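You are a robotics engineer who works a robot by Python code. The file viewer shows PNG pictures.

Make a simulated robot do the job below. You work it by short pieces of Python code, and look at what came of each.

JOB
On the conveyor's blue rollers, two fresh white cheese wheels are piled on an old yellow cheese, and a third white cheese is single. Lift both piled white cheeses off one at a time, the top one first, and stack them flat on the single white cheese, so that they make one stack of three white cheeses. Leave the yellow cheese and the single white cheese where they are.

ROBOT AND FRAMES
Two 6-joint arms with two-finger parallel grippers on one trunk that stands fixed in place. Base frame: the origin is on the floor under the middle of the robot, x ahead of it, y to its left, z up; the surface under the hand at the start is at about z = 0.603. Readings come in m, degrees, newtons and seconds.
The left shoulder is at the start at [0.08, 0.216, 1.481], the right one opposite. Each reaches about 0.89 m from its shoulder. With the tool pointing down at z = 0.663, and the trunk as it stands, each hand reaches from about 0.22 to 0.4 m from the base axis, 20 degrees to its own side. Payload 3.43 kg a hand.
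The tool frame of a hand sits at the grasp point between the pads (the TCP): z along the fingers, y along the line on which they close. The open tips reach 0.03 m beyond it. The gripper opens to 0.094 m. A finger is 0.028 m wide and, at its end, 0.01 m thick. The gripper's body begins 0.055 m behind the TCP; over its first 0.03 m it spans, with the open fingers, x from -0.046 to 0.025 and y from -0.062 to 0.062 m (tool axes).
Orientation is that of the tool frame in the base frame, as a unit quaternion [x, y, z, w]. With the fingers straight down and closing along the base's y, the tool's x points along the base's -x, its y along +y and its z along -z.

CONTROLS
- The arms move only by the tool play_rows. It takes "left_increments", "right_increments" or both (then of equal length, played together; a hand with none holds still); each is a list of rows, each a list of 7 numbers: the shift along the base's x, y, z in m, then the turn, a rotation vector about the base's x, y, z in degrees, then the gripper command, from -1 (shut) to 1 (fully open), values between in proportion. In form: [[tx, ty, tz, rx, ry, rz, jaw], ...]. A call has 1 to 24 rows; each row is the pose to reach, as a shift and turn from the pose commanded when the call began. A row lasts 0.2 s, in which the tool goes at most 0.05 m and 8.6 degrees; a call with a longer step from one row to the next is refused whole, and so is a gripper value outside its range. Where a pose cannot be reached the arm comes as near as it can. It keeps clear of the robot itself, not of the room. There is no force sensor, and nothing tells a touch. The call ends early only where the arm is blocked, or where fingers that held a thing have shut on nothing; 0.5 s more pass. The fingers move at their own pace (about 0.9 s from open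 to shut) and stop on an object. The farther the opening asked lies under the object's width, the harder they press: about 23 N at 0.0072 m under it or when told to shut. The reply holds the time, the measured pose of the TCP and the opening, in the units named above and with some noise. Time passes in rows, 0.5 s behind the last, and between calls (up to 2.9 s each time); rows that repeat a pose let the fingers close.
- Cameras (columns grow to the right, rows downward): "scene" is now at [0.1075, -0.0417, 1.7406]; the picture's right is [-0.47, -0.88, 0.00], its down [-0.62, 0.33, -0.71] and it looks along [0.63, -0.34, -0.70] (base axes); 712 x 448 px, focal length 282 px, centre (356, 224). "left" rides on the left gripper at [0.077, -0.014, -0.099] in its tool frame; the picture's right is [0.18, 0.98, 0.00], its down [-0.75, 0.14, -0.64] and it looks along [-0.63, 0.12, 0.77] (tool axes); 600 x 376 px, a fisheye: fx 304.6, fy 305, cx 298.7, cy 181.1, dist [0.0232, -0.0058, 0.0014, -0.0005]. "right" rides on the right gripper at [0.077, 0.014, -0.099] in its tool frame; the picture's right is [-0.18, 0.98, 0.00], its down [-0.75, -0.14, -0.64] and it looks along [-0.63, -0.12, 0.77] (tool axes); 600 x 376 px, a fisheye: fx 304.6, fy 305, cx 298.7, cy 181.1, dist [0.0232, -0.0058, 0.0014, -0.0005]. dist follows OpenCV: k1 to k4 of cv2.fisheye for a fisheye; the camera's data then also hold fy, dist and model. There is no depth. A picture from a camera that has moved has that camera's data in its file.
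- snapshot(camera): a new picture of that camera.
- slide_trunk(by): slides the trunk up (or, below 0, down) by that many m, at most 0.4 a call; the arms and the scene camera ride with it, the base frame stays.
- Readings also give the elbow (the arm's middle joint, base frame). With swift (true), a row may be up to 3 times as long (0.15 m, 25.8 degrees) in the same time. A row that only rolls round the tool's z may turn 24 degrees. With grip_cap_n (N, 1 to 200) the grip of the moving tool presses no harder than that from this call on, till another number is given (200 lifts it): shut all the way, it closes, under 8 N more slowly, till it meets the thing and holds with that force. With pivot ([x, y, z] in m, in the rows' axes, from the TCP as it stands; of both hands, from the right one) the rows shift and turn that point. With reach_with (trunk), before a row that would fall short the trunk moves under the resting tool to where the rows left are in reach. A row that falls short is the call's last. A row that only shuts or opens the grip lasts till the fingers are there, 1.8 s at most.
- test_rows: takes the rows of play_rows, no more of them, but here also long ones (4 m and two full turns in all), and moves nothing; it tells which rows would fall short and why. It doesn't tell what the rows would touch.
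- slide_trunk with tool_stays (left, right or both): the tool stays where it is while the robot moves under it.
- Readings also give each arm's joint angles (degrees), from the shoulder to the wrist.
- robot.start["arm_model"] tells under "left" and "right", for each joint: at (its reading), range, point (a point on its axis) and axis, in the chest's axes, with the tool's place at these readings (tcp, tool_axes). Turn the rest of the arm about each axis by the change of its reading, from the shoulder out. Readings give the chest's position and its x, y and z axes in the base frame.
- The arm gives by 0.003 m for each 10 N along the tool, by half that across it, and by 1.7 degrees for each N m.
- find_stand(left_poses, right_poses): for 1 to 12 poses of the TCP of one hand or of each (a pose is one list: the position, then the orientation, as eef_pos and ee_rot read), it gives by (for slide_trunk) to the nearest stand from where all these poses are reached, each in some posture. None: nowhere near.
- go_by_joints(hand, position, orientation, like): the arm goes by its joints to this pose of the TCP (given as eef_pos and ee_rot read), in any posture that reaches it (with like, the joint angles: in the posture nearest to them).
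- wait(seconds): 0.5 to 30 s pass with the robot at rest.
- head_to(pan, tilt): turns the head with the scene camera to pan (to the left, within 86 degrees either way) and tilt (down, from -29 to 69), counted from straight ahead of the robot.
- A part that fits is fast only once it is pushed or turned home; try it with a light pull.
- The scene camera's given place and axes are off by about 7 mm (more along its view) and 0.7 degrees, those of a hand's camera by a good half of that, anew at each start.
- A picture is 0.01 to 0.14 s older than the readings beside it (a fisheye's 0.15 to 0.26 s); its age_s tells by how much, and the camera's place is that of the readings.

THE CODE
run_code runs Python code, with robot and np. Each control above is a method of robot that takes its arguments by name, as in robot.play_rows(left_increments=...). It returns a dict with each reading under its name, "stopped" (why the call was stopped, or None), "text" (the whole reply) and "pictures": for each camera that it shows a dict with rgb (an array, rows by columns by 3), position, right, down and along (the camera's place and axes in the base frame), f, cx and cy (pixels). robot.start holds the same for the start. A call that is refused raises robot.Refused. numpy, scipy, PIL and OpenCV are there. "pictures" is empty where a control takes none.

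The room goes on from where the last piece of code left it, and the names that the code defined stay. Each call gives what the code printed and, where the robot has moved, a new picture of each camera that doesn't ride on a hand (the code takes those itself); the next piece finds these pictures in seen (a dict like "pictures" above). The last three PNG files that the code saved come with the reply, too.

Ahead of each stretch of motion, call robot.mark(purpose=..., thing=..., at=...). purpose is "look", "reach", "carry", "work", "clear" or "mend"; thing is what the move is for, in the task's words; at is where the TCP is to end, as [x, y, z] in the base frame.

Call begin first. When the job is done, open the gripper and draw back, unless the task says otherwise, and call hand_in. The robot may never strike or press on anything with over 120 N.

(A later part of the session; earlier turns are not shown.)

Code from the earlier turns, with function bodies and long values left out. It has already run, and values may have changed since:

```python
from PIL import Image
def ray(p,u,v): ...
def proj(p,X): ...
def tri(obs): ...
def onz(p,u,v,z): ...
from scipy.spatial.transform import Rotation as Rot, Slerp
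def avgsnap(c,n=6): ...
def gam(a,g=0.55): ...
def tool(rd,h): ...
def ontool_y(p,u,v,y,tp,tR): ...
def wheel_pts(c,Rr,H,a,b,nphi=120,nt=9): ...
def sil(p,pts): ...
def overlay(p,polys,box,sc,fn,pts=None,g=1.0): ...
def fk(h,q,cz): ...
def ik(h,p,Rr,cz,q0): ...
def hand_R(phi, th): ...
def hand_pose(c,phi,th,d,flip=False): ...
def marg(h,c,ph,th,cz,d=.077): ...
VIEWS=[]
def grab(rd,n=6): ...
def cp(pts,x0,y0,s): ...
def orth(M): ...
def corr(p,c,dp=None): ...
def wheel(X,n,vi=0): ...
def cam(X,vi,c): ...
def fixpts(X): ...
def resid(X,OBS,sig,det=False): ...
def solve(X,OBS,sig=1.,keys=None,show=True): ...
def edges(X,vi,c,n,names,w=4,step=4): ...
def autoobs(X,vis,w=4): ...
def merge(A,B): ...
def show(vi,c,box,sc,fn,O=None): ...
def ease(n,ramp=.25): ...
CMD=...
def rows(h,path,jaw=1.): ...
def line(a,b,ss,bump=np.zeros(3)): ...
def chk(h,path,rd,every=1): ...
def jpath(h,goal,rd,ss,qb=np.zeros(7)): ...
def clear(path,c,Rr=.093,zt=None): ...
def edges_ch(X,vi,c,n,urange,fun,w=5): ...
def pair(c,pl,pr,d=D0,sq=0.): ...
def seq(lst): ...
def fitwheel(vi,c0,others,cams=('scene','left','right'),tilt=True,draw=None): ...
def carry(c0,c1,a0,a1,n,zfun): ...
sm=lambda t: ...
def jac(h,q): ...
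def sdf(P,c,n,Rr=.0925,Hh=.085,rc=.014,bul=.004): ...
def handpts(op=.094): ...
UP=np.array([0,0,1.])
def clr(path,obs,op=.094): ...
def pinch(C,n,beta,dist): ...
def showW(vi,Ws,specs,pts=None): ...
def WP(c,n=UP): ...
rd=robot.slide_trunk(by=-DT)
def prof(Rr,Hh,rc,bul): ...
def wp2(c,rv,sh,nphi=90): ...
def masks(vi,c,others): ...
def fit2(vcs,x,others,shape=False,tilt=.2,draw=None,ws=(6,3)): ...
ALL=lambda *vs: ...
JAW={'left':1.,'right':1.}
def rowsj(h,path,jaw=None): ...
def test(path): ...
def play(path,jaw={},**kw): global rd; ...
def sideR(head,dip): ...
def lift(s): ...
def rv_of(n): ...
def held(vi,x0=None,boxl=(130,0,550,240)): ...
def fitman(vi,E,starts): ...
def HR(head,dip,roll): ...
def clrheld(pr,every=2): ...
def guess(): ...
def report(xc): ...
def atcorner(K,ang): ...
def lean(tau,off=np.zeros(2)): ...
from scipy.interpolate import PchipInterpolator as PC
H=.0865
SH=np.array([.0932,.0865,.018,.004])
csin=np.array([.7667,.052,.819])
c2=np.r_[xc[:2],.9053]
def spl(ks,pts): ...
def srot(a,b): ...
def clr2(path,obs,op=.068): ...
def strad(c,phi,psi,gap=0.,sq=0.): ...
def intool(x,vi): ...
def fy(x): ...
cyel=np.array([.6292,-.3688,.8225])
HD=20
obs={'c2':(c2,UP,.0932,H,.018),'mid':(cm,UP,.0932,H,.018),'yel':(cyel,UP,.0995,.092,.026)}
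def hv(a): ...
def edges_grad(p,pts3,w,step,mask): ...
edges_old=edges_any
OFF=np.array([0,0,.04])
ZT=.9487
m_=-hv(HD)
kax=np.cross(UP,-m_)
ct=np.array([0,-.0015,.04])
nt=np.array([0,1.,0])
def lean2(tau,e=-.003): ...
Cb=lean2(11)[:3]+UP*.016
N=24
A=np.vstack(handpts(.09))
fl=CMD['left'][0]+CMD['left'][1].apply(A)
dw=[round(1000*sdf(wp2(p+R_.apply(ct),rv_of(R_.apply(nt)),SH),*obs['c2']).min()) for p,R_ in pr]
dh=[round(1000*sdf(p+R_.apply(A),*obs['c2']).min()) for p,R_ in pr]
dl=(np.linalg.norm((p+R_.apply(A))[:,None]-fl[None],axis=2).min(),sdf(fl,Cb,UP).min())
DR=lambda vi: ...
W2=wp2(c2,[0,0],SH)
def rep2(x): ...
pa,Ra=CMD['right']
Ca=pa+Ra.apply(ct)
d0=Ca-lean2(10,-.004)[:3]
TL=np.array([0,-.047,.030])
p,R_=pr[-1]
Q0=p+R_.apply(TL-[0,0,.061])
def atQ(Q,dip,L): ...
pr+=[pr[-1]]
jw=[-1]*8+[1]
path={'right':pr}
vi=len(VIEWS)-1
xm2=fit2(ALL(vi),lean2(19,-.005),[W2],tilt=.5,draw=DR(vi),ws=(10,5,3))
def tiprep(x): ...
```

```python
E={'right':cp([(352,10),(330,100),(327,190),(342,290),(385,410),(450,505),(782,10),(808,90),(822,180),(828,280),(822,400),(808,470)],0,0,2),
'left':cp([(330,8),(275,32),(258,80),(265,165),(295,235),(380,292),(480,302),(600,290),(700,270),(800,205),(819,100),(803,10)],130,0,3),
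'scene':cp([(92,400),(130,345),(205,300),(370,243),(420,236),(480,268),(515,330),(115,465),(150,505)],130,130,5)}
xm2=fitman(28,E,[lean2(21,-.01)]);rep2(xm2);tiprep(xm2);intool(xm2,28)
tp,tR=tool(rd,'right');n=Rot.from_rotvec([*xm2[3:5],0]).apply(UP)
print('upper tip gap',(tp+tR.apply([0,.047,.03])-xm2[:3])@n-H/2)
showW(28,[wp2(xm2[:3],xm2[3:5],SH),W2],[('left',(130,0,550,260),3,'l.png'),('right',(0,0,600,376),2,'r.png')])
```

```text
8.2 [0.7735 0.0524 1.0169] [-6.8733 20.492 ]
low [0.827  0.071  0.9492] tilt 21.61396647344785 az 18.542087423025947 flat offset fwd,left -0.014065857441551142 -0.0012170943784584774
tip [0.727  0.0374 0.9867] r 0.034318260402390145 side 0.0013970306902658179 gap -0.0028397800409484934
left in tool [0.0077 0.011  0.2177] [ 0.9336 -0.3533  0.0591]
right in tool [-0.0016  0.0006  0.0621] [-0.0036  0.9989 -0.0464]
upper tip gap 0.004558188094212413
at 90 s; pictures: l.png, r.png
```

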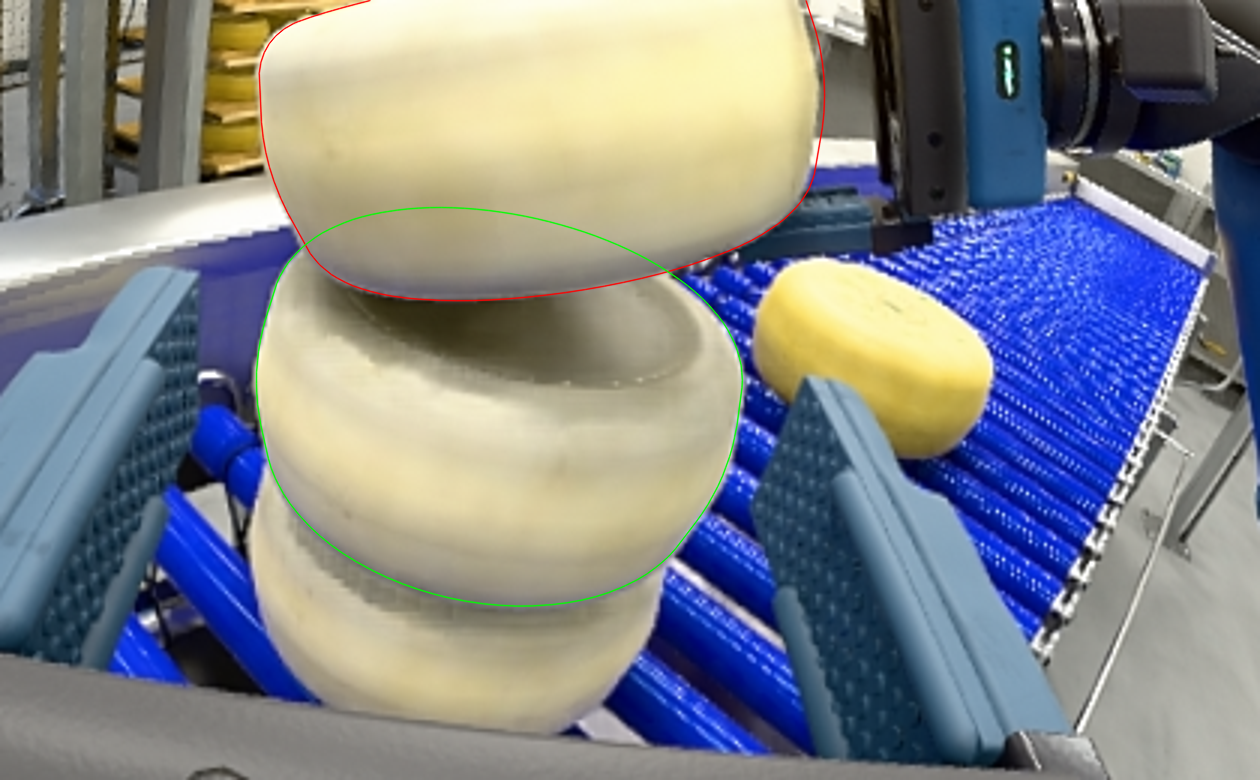

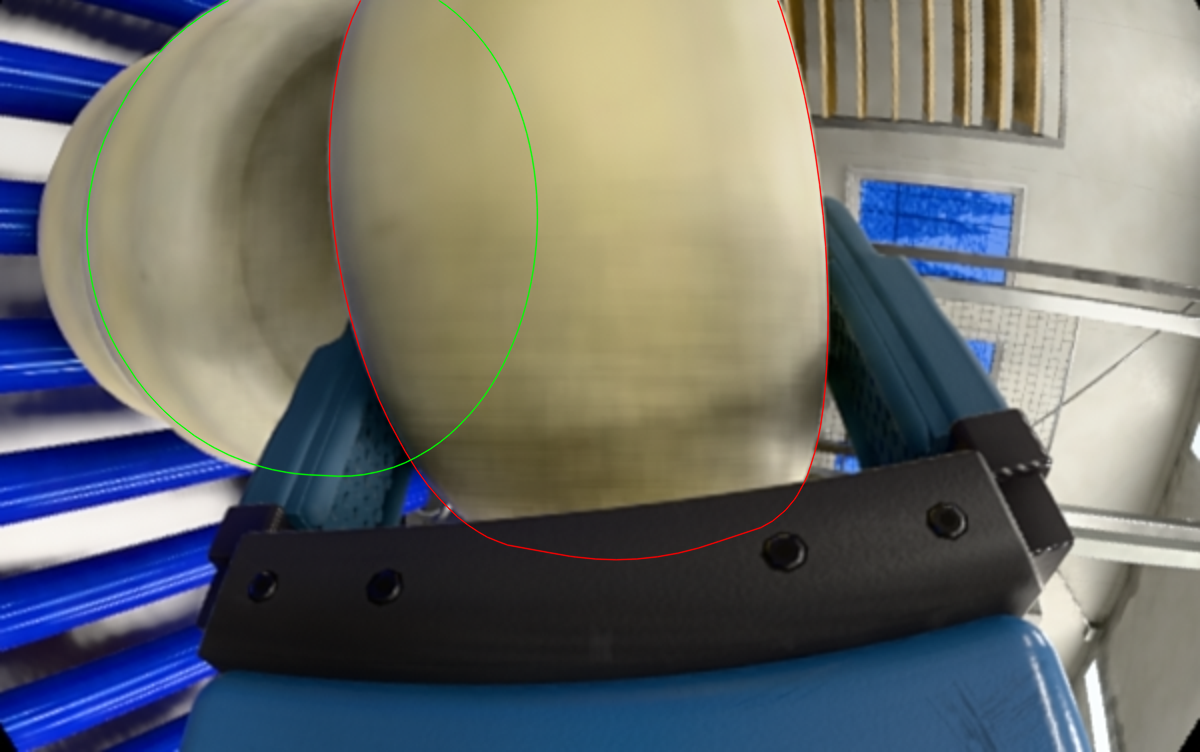

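```python
pr=[atQ(Q0-UP*.009*s*s,25+3*min(1,3*s),.023-.033*s) for s in ease(8,.3)]
path={'right':pr};assert test(path)
play(path)
v=grab(rd);vi=len(VIEWS)-1;print(vi)
edges_any=edges_old
xm2=fit2(ALL(vi),lean2(16.5,-.018),[W2],tilt=.5,draw=DR(vi),ws=(12,6,3));rep2(xm2);tiprep(xm2)
```

```text
every row is in reach
time_s: 91.8
left_eef_pos: [0.6798, 0.2494, 1.01]
left_ee_rot: [0.61, -0.36, 0.604, 0.365]
left_opening: 0.0937
left_joint angles: [23.1, 34.6, 0.0, 76.3, 88.0, -85.2, 111.4]
left_elbow: [0.2976, 0.3082, 0.9358]
right_eef_pos: [0.6938, 0.024, 1.0495]
right_ee_rot: [0.493, 0.699, 0.426, 0.293]
right_opening: 0.0941
right_joint angles: [-21.9, 34.5, 0.0, 103.4, -1.4, -75.6, 91.7]
right_elbow: [0.2998, -0.1288, 0.9353]
right joints allow a turn about the tool's z of: [80.0, -260.0]
trunk travel left (down, up): [-0.542, 0.298]
chest position: [0.0005, -0.0006, 1.2104]
chest axes: [[1.0, -0.0001, -0.0013], [0.0001, 1.0, -0.0001], [0.0013, 0.0001, 1.0]]
head pan, tilt: [-28.3, 44.6]
left err mm [-0.2 -0.6  0. ] deg [-0.1   0.63  0.31]
right err mm [ 2.4 -1.  -1.5] deg [ 0.66 -0.08 -0.03]
29
centre [0.7684 0.0473 1.014 ] tilt [-5.4001 18.1341] shape [0.0932 0.0865 0.018  0.004 ] med 0.34 {(29, 'scene'): 17, (29, 'left'): 27, (29, 'right'): 47}
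low [0.8255 0.0649 0.949 ] tilt 18.92104022275786 az 16.583015724358805 flat offset fwd,left -0.016591925669554225 -0.0038132716819068557
tip [0.698  0.0262 0.9939] r 0.06305517882607484 side 0.003368559170099824 gap 0.0004735678311964565
at 92 s; pictures: scene, a.png, l.png, r.png
```

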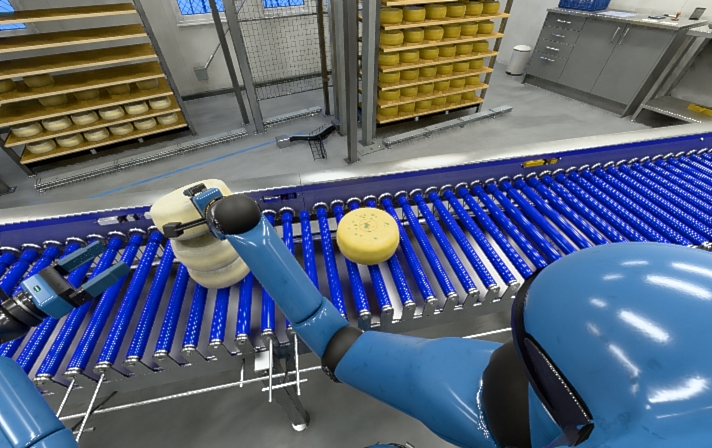

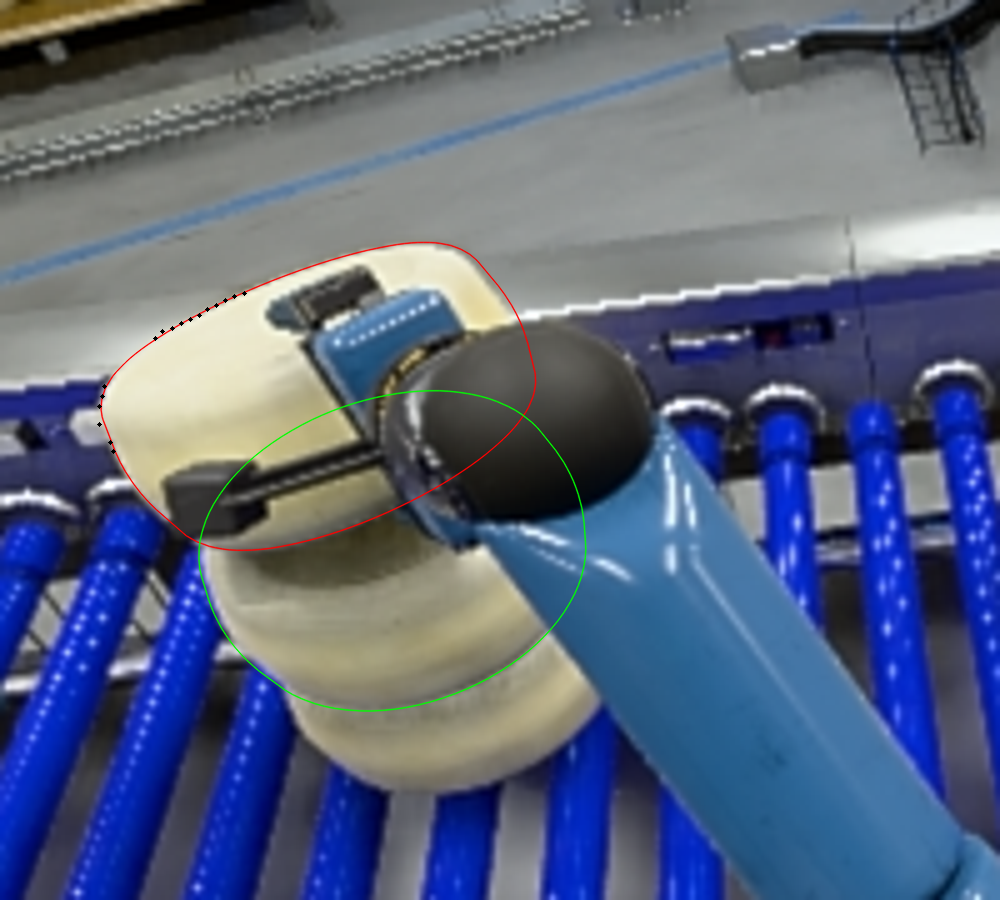

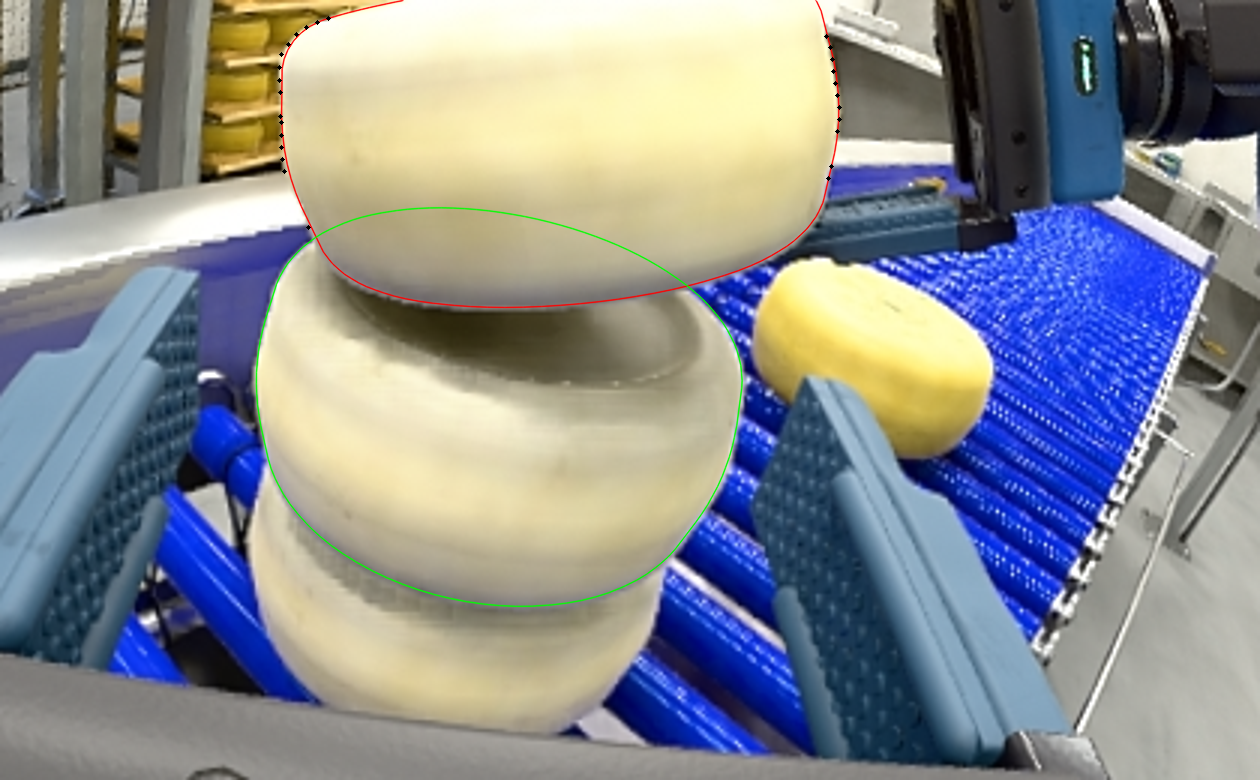

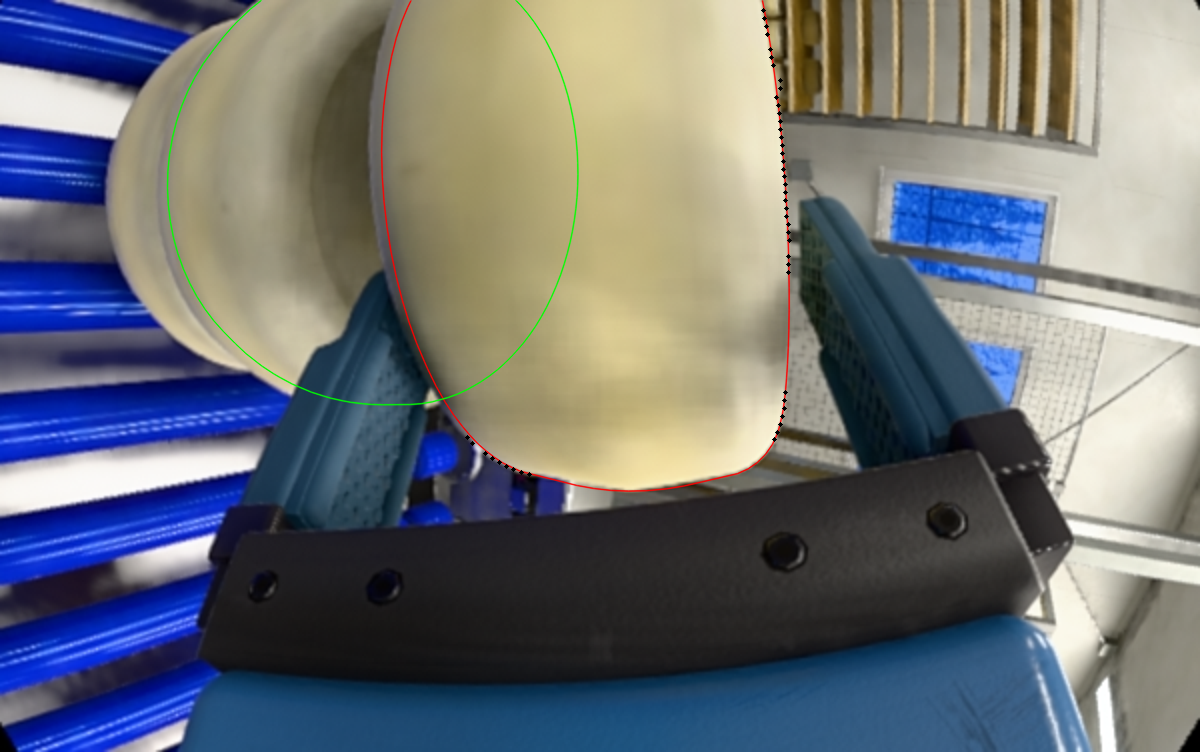

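```python
pa,Ra=CMD['right'];T_=pa+Ra.apply(TL);r0=(T_-c2)@m_;sd=(T_-c2)@kax;print(r0,sd,T_)
tk=[0,1,4,8,12,15,16]
fr=PC(tk,[r0,r0+.002,.0875,.095,.099,.124,.128]);fz=PC(tk,[T_[2],T_[2]-.0005,.988,.970,.951,.9525,.954]);fd=PC(tk,[28,27.7,25,18,11,7,6])
def attip(r_,z,dip,side,head=HD):
    R_=sideR(head,dip);return (np.r_[c2[:2],z]+m_*r_+kax*side-R_.apply(TL),R_)
pr=[attip(float(fr(i)),float(fz(i)),float(fd(i)),sd) for i in range(1,17)]
print([round(1000*sdf(p+R_.apply(handpts()[0]),*obs['c2']).min()) for p,R_ in pr])
path={'right':pr};assert test(path)
robot.mark(purpose='clear',thing='second white cheese',at=[float(x) for x in pr[-1][0]])
play(path)
v=grab(rd);vi=len(VIEWS)-1;print(vi)
xm2=fit2(ALL(vi),lean2(0,-.019),[W2],tilt=.05,draw=DR(vi),ws=(12,6,3));d=xm2[:3]-c2;print('offset fwd,left,up',-d@m_,d@kax,d[2])
```

```text
0.07505750289694575 2.3113599540917928e-17 [0.6955 0.0265 0.9954]
[38, 38, 36, 35, 32, 29, 25, 22, 19, 15, 13, 14, 19, 29, 37, 41]
every row is in reach
time_s: 95.6
left_eef_pos: [0.68, 0.2489, 1.0094]
left_ee_rot: [0.609, -0.36, 0.605, 0.365]
left_opening: 0.0937
left_joint angles: [23.1, 34.6, 0.0, 76.2, 88.0, -85.2, 111.4]
left_elbow: [0.2978, 0.307, 0.9327]
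right_eef_pos: [0.6222, 0.0002, 1.0028]
right_ee_rot: [0.425, 0.609, 0.549, 0.383]
right_opening: 0.0941
right_joint angles: [-22.4, 10.9, 0.0, 116.4, -3.2, -43.3, 92.6]
right_elbow: [0.1775, -0.1746, 0.8607]
right joints allow a turn about the tool's z of: [80.0, -260.0]
trunk travel left (down, up): [-0.542, 0.298]
chest position: [0.0005, 0.0003, 1.2103]
chest axes: [[1.0, 0.0, -0.0003], [0.0, 1.0, -0.0001], [0.0003, 0.0001, 1.0]]
head pan, tilt: [-28.3, 44.6]
left err mm [ 0.  -1.1 -0.6] deg [-0.18  0.49  0.31]
right err mm [-0.2  0.3 -1.1] deg [ 0.03 -0.05  0.19]
30
centre [0.7471 0.0443 0.9894] tilt [0.0991 0.7841] shape [0.0932 0.0865 0.018  0.004 ] med 0.66 {(30, 'scene'): 58, (30, 'left'): 57, (30, 'right'): 66}
offset fwd,left,up -0.020545287799850848 -0.0009593204914077299 0.0841220065560756
at 96 s; pictures: scene, a.png, l.png, r.png
```

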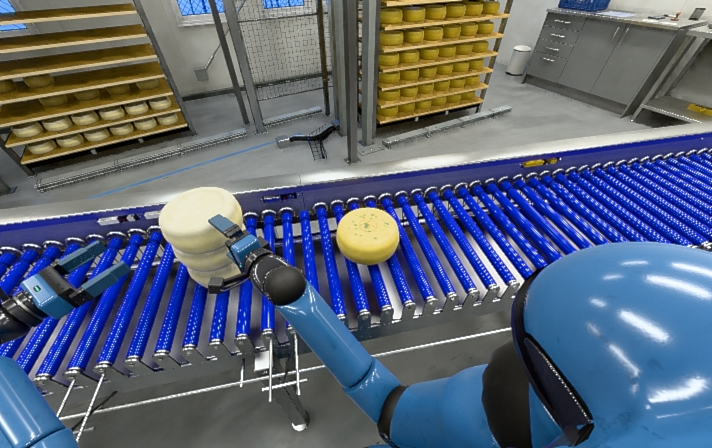

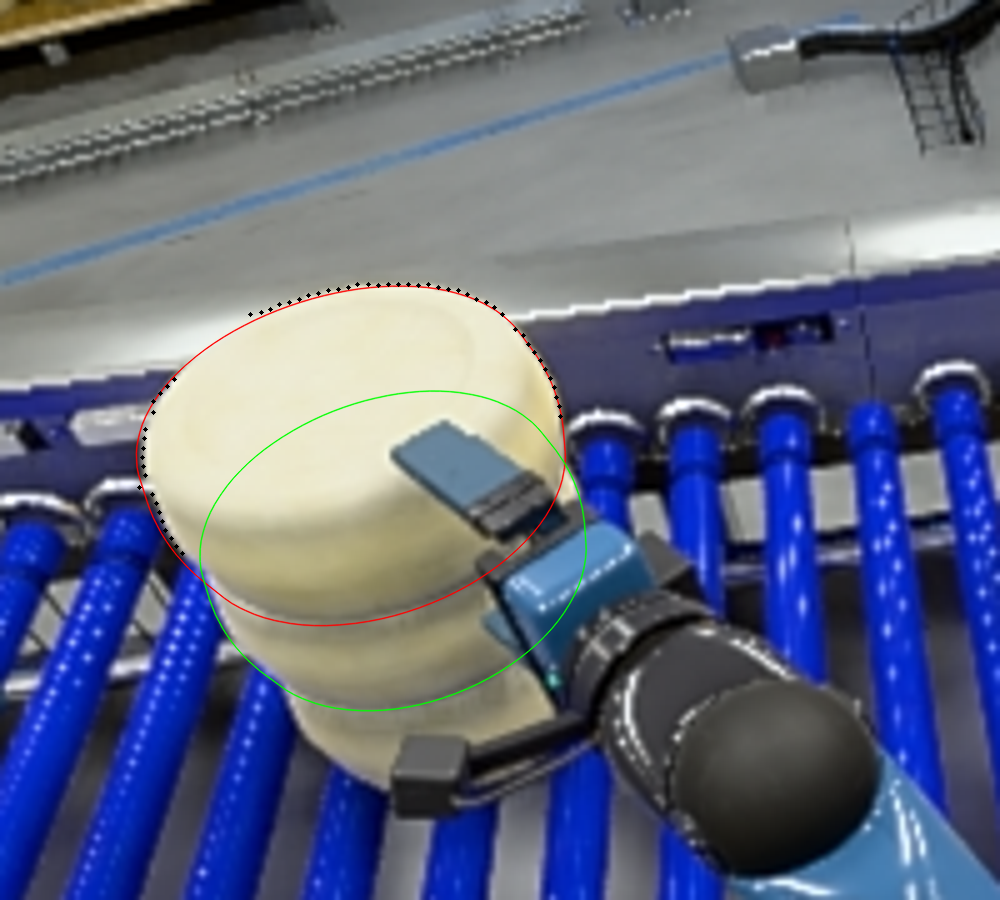

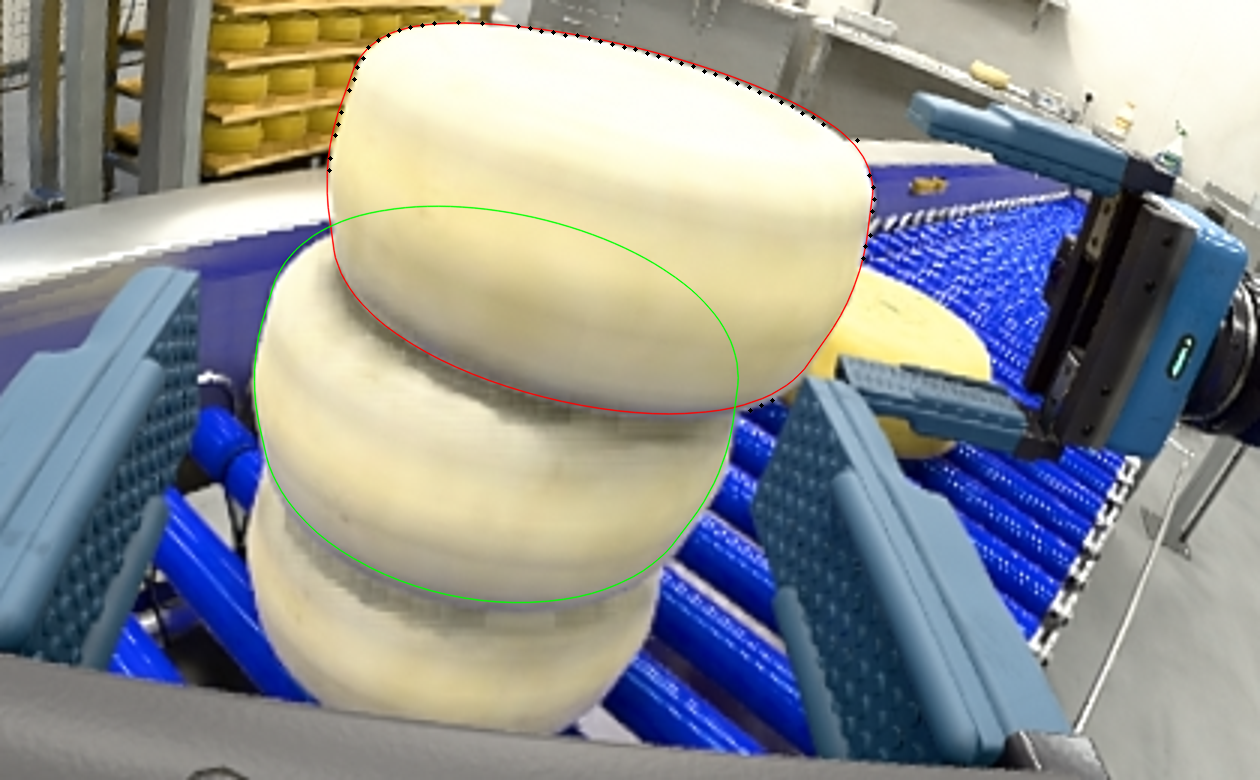

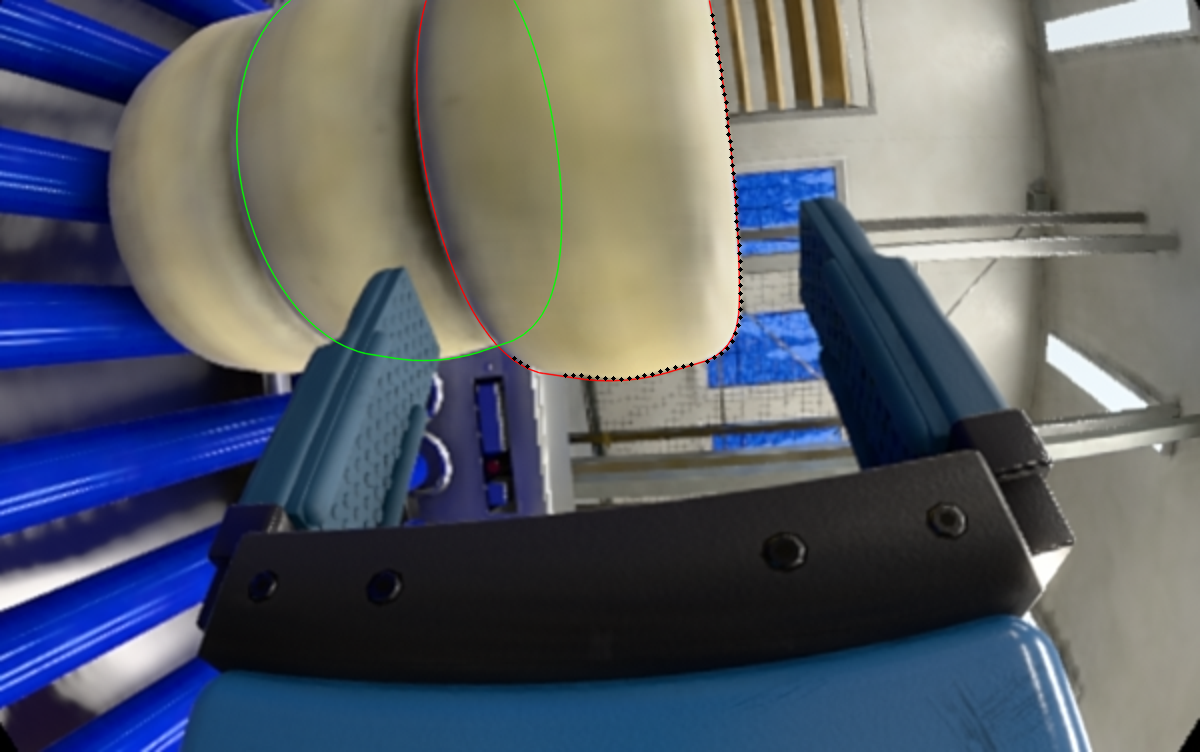

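```python
pa,Ra=CMD['right'];TM=np.array([0,0,.03]);Pa=pa+Ra.apply(TM);r0=(Pa-c2)@m_;print(r0,Pa[2]);pr=[]
for s,r_ in zip([.15,.5,.85,1,1,1,1,1,1,1,1],[r0,r0-.001,r0-.003,.116,.111,.105,.099,.093,.088,.0845,.083]):
    R_=sideR(HD,6*(1-s));pr.append((np.r_[c2[:2],Pa[2]+(.9905-Pa[2])*s]+m_*r_-R_.apply(TM),R_))
print([round(1000*sdf(p+R_.apply(handpts(.05)[0]),*obs['c2']).min()) for p,R_ in pr])
path={'right':pr};assert test(path)
robot.mark(purpose='work',thing='second white cheese',at=[float(x) for x in pr[-1][0]])
play(path,{'right':2*.05/.094-1})
v=grab(rd);vi=len(VIEWS)-1;print(vi)
xm2=fit2(ALL(vi),lean2(0,0),[W2],tilt=.05,draw=DR(vi),ws=(12,6,3));d=xm2[:3]-c2;print('offset fwd,left,up',-d@m_,d@kax,d[2])
```

```text
0.12308716222642035 1.0007425290823089
[47, 43, 38, 33, 29, 24, 19, 15, 12, 10, 10]
every row is in reach
time_s: 98.2
left_eef_pos: [0.6787, 0.2479, 1.0128]
left_ee_rot: [0.609, -0.361, 0.605, 0.364]
left_opening: 0.0937
left_joint angles: [23.1, 34.6, 0.0, 76.3, 88.0, -85.2, 111.4]
left_elbow: [0.2967, 0.3091, 0.9327]
right_eef_pos: [0.6584, 0.0126, 0.9902]
right_ee_rot: [0.404, 0.576, 0.584, 0.406]
right_opening: 0.0501
right_joint angles: [-22.2, 13.5, 0.0, 105.5, -4.2, -28.6, 93.9]
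right_elbow: [0.1922, -0.1706, 0.8647]
right joints allow a turn about the tool's z of: [80.0, -260.0]
trunk travel left (down, up): [-0.542, 0.298]
chest position: [-0.0001, -0.0005, 1.2109]
chest axes: [[1.0, -0.0001, 0.0008], [0.0001, 1.0, 0.0004], [-0.0008, -0.0004, 1.0]]
head pan, tilt: [-28.3, 44.6]
left err mm [-1.3 -2.1  2.8] deg [-0.04  0.4   0.31]
right err mm [-1.5 -0.9 -0.3] deg [ 0.44 -0.5   0.15]
31
centre [0.773  0.054  0.9916] tilt [1.1745 0.5527] shape [0.0932 0.0865 0.018  0.004 ] med 0.71 {(31, 'scene'): 67, (31, 'left'): 46, (31, 'right'): 39}
offset fwd,left,up 0.007172515358993885 -0.0006593429299754903 0.0863104065795035
at 98 s; pictures: scene, a.png, l.png, r.png
```

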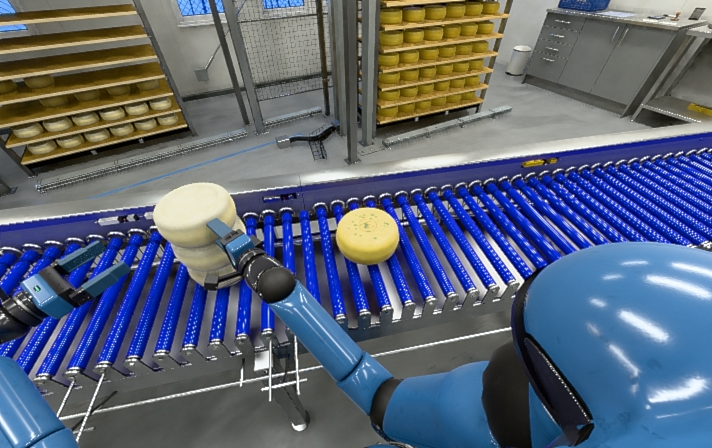

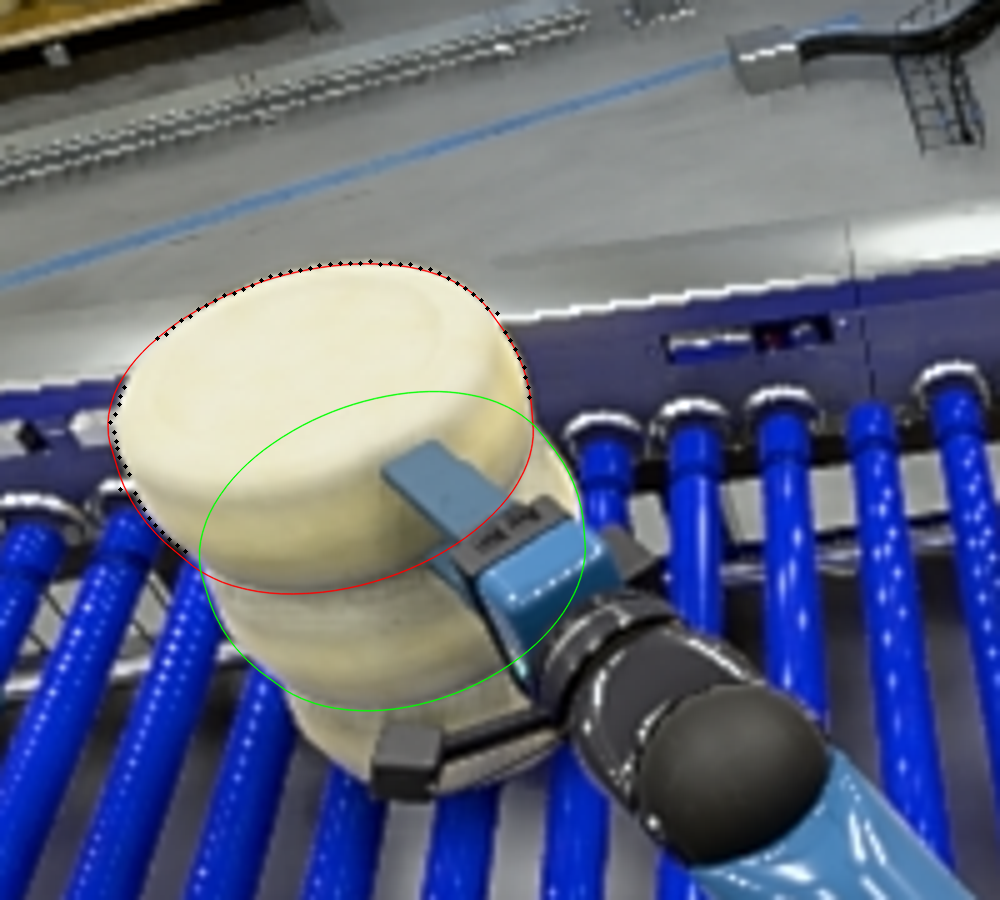

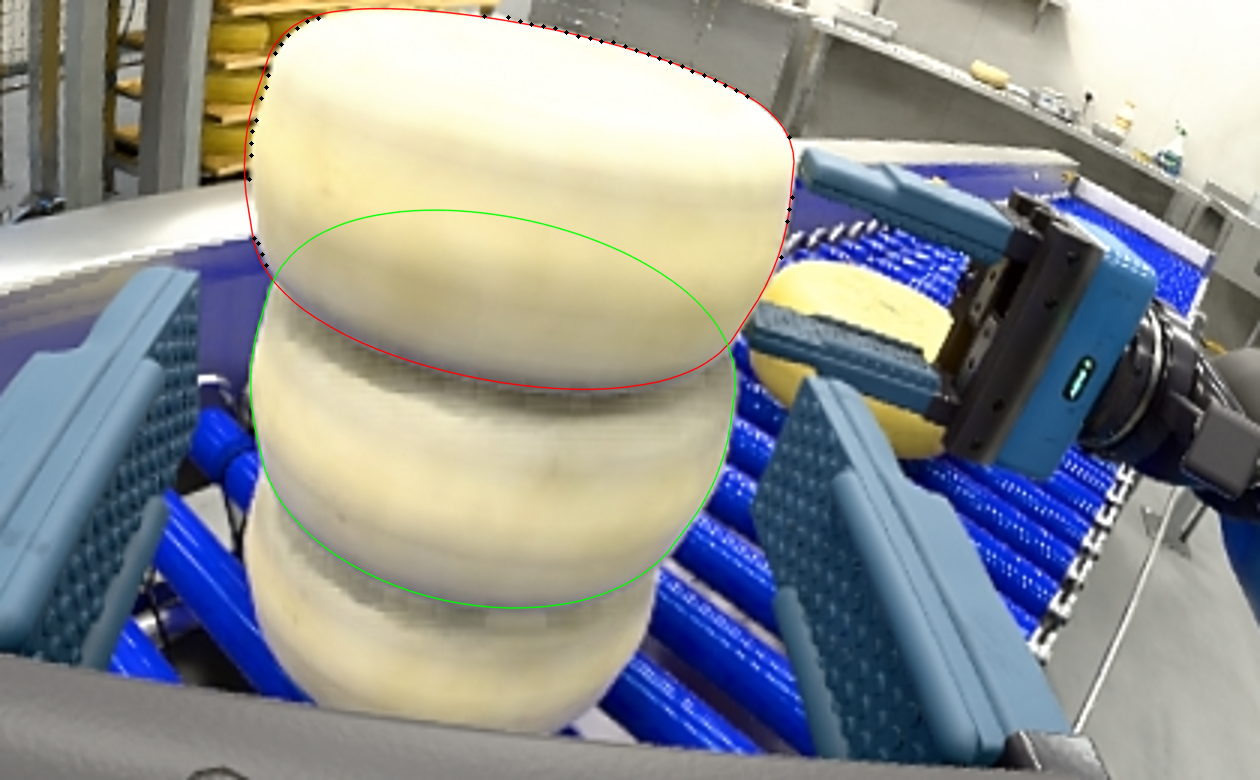

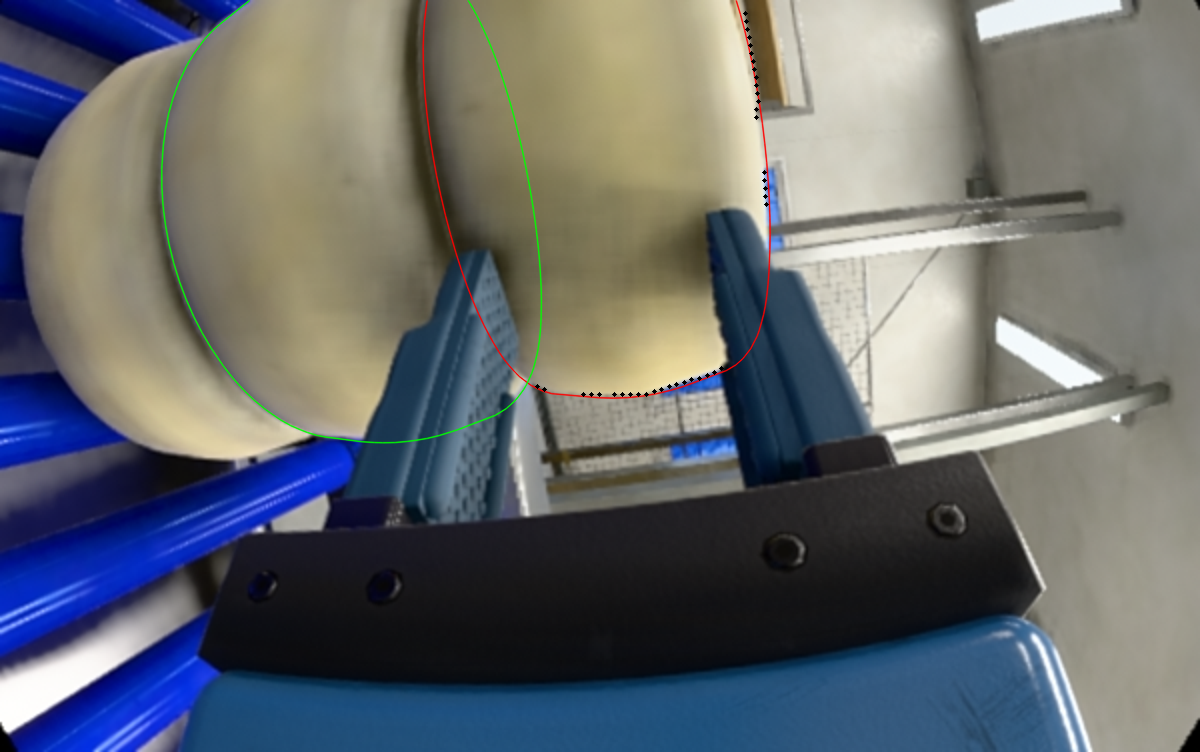

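```python
ss=ease(8,.35)
path={'right':line(CMD['right'],(CMD['right'][0]+m_*.13+[0,-.03,.02],CMD['right'][1]),ss),'left':line(CMD['left'],(CMD['left'][0]+[-.055,.055,.01],CMD['left'][1]),ss)}
assert test(path)
robot.mark(purpose='clear',thing='stack of three white cheeses',at=[float(x) for x in path['right'][-1][0]])
play(path,{'right':[JAW['right']]*2+[1]*6})
v=grab(rd);vi=len(VIEWS)-1
W1=wp2(csin,[0,0],SH);W3=wp2(xm2[:3],[0,0],SH)
print('top');x3=fit2(ALL(vi),np.r_[xm2[:3],0,0],[W2],tilt=.05)
print('middle');x2=fit2(ALL(vi),np.r_[c2,0,0],[W1,W3],tilt=.01,ws=(3,2))
print('single');x1=fit2(ALL(vi),np.r_[csin,0,0],[W2],tilt=.01,ws=(3,2))
showW(vi,[wp2(cyel,[0,0],[.0995,.092,.026,.004]),wp2(np.array([.767,.0451,.82]),[0,0],SH)],[('scene',(130,150,430,320),5,'a.png')])
Image.fromarray(v['left']['rgb']).resize((1200,752),Image.BICUBIC).save('l.png')
Image.fromarray(v['right']['rgb']).resize((1200,752),Image.BICUBIC).save('r.png')
```

```text
every row is in reach
time_s: 100.2
left_eef_pos: [0.6249, 0.3047, 1.0202]
left_ee_rot: [0.609, -0.36, 0.605, 0.365]
left_opening: 0.0937
left_joint angles: [31.1, 31.1, 0.0, 83.9, 91.1, -92.5, 115.5]
left_elbow: [0.2655, 0.3308, 0.9214]
right_eef_pos: [0.5388, -0.0618, 1.0104]
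right_ee_rot: [0.403, 0.578, 0.583, 0.405]
right_opening: 0.0941
right_joint angles: [-17.4, -5.2, 0.0, 132.6, 4.7, -37.2, 86.5]
right_elbow: [0.0832, -0.2144, 0.8479]
left joints allow a turn about the tool's z of: [280.0, -50.0]
right joints allow a turn about the tool's z of: [80.0, -260.0]
trunk travel left (down, up): [-0.542, 0.298]
chest position: [0.0007, 0.0004, 1.2108]
chest axes: [[1.0, 0.0, -0.0002], [0.0, 1.0, -0.0001], [0.0002, 0.0001, 1.0]]
head pan, tilt: [-28.3, 44.6]
left err mm [-0.1 -0.3  0.2] deg [-0.18  0.49  0.31]
right err mm [ 1.1 -0.9 -0.1] deg [ 0.24 -0.37  0.33]
top
centre [0.7748 0.0529 0.9899] tilt [0.4953 1.4491] shape [0.0932 0.0865 0.018  0.004 ] med 0.53 {(32, 'scene'): 65, (32, 'left'): 31, (32, 'right'): 36}
middle
centre [0.7667 0.051  0.9042] tilt [-0.0944 -0.0284] shape [0.0932 0.0865 0.018  0.004 ] med 0.31 {(32, 'scene'): 15, (32, 'left'): 23, (32, 'right'): 17}
single
centre [0.7705 0.0504 0.8171] tilt [-0.8183  0.3729] shape [0.0932 0.0865 0.018  0.004 ] med 0.52 {(32, 'scene'): 31, (32, 'left'): 28, (32, 'right'): 17}
at 100 s; pictures: scene, a.png, l.png, r.png
```

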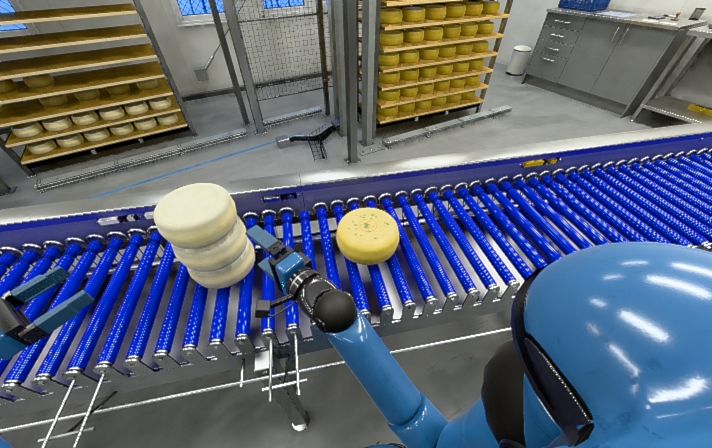

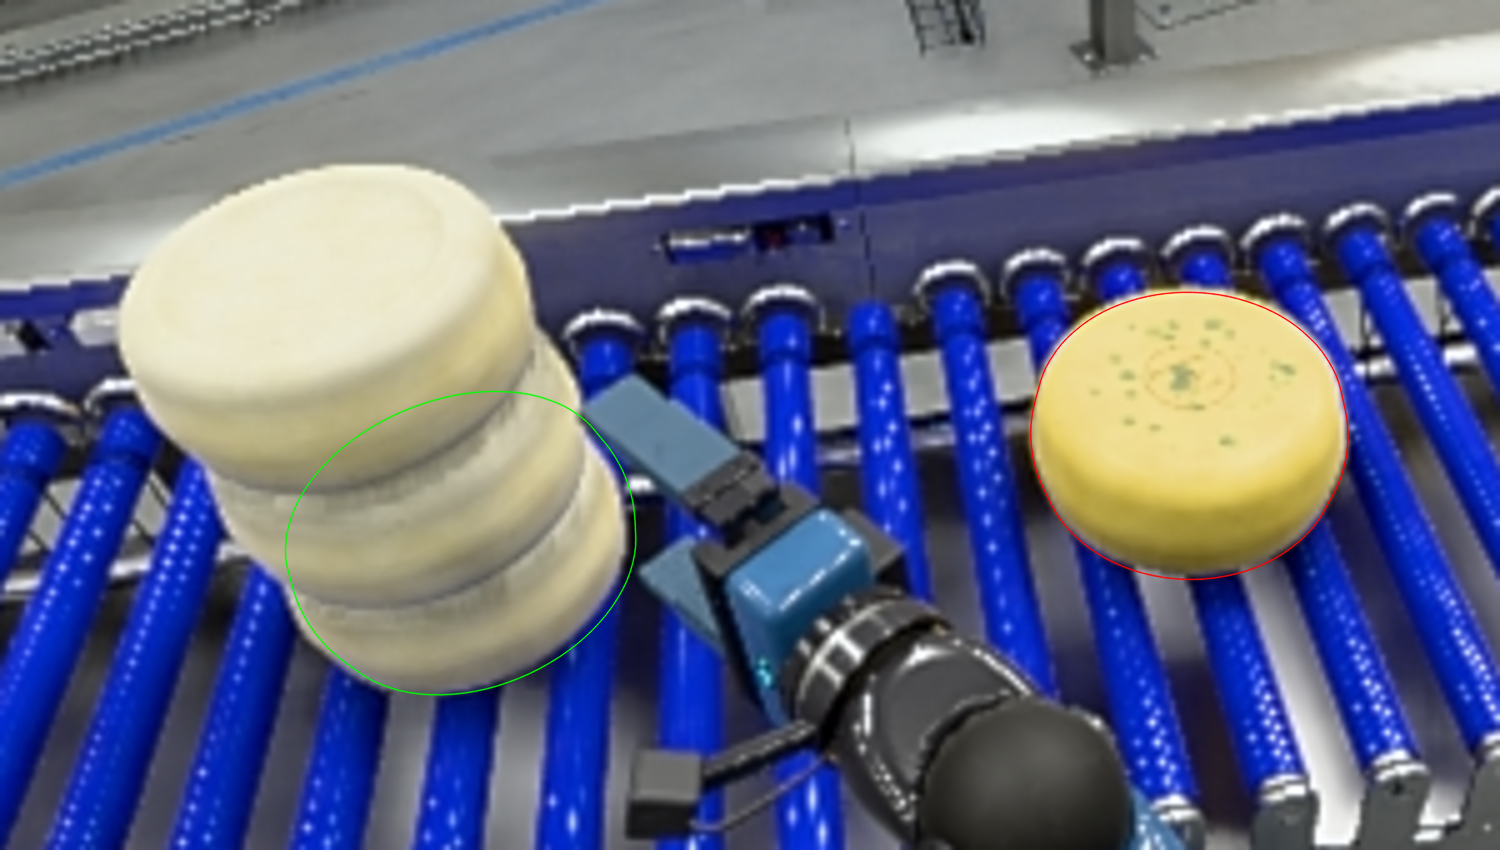

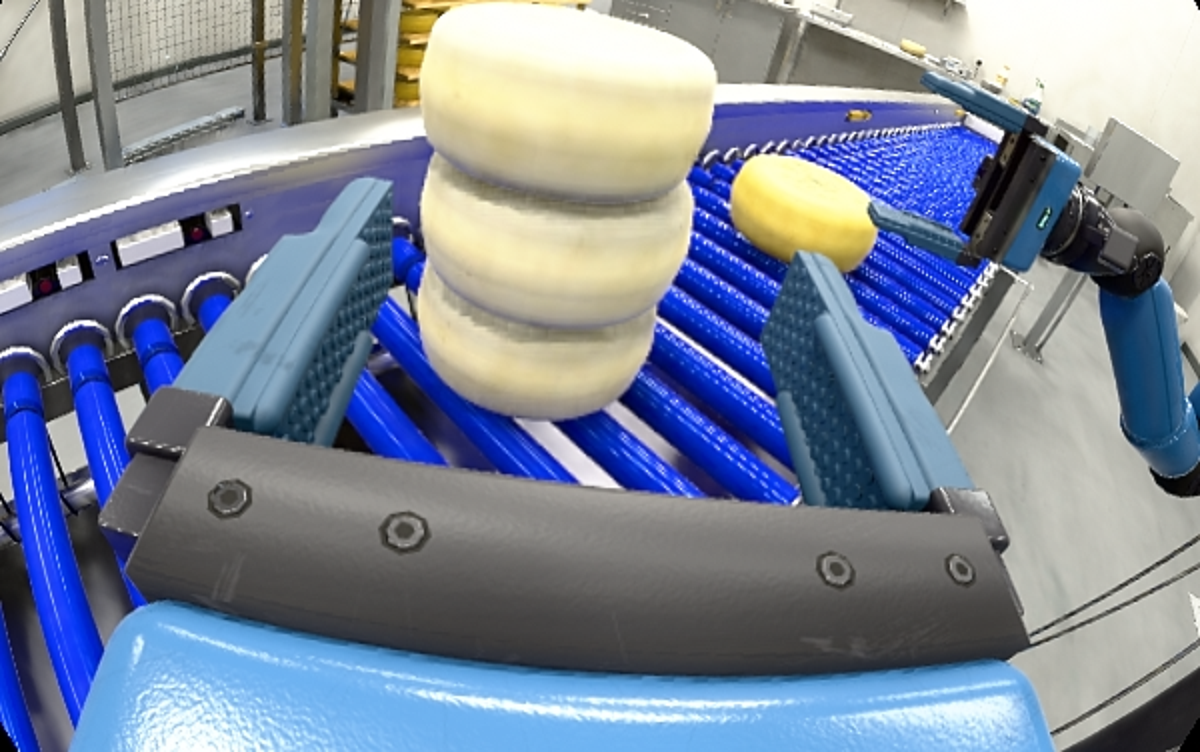

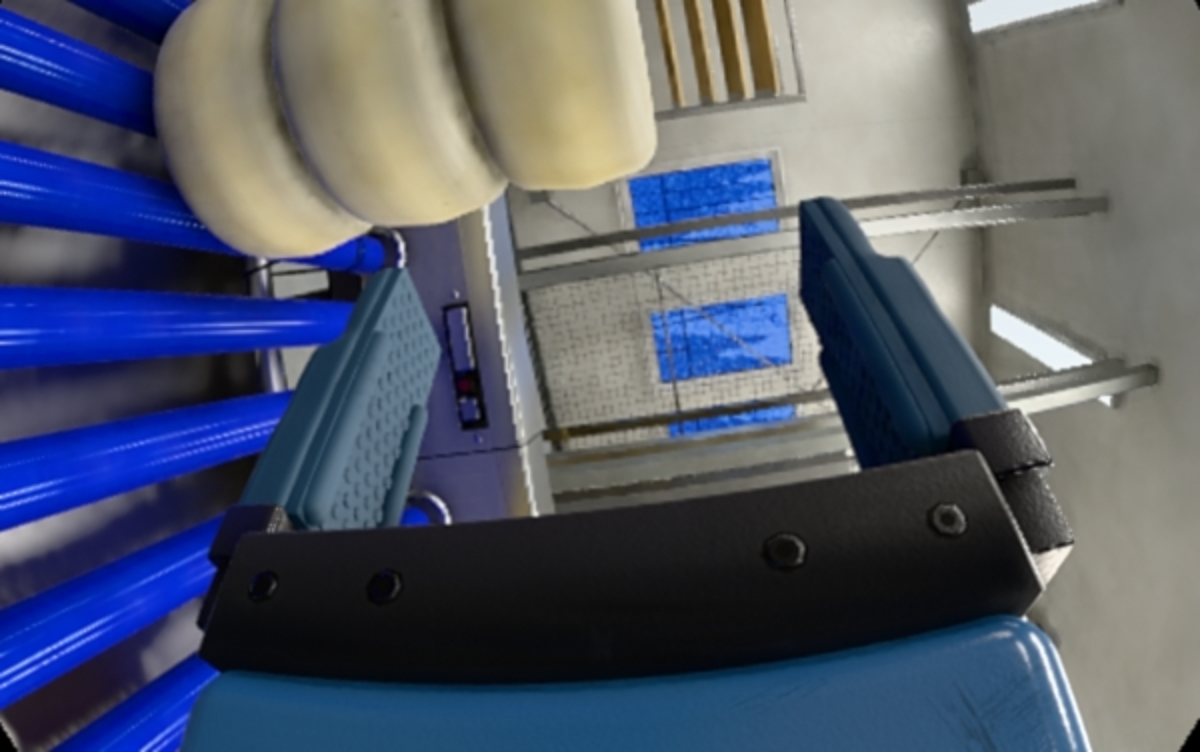

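Request:
hand_in()

```text
Handed in.
```

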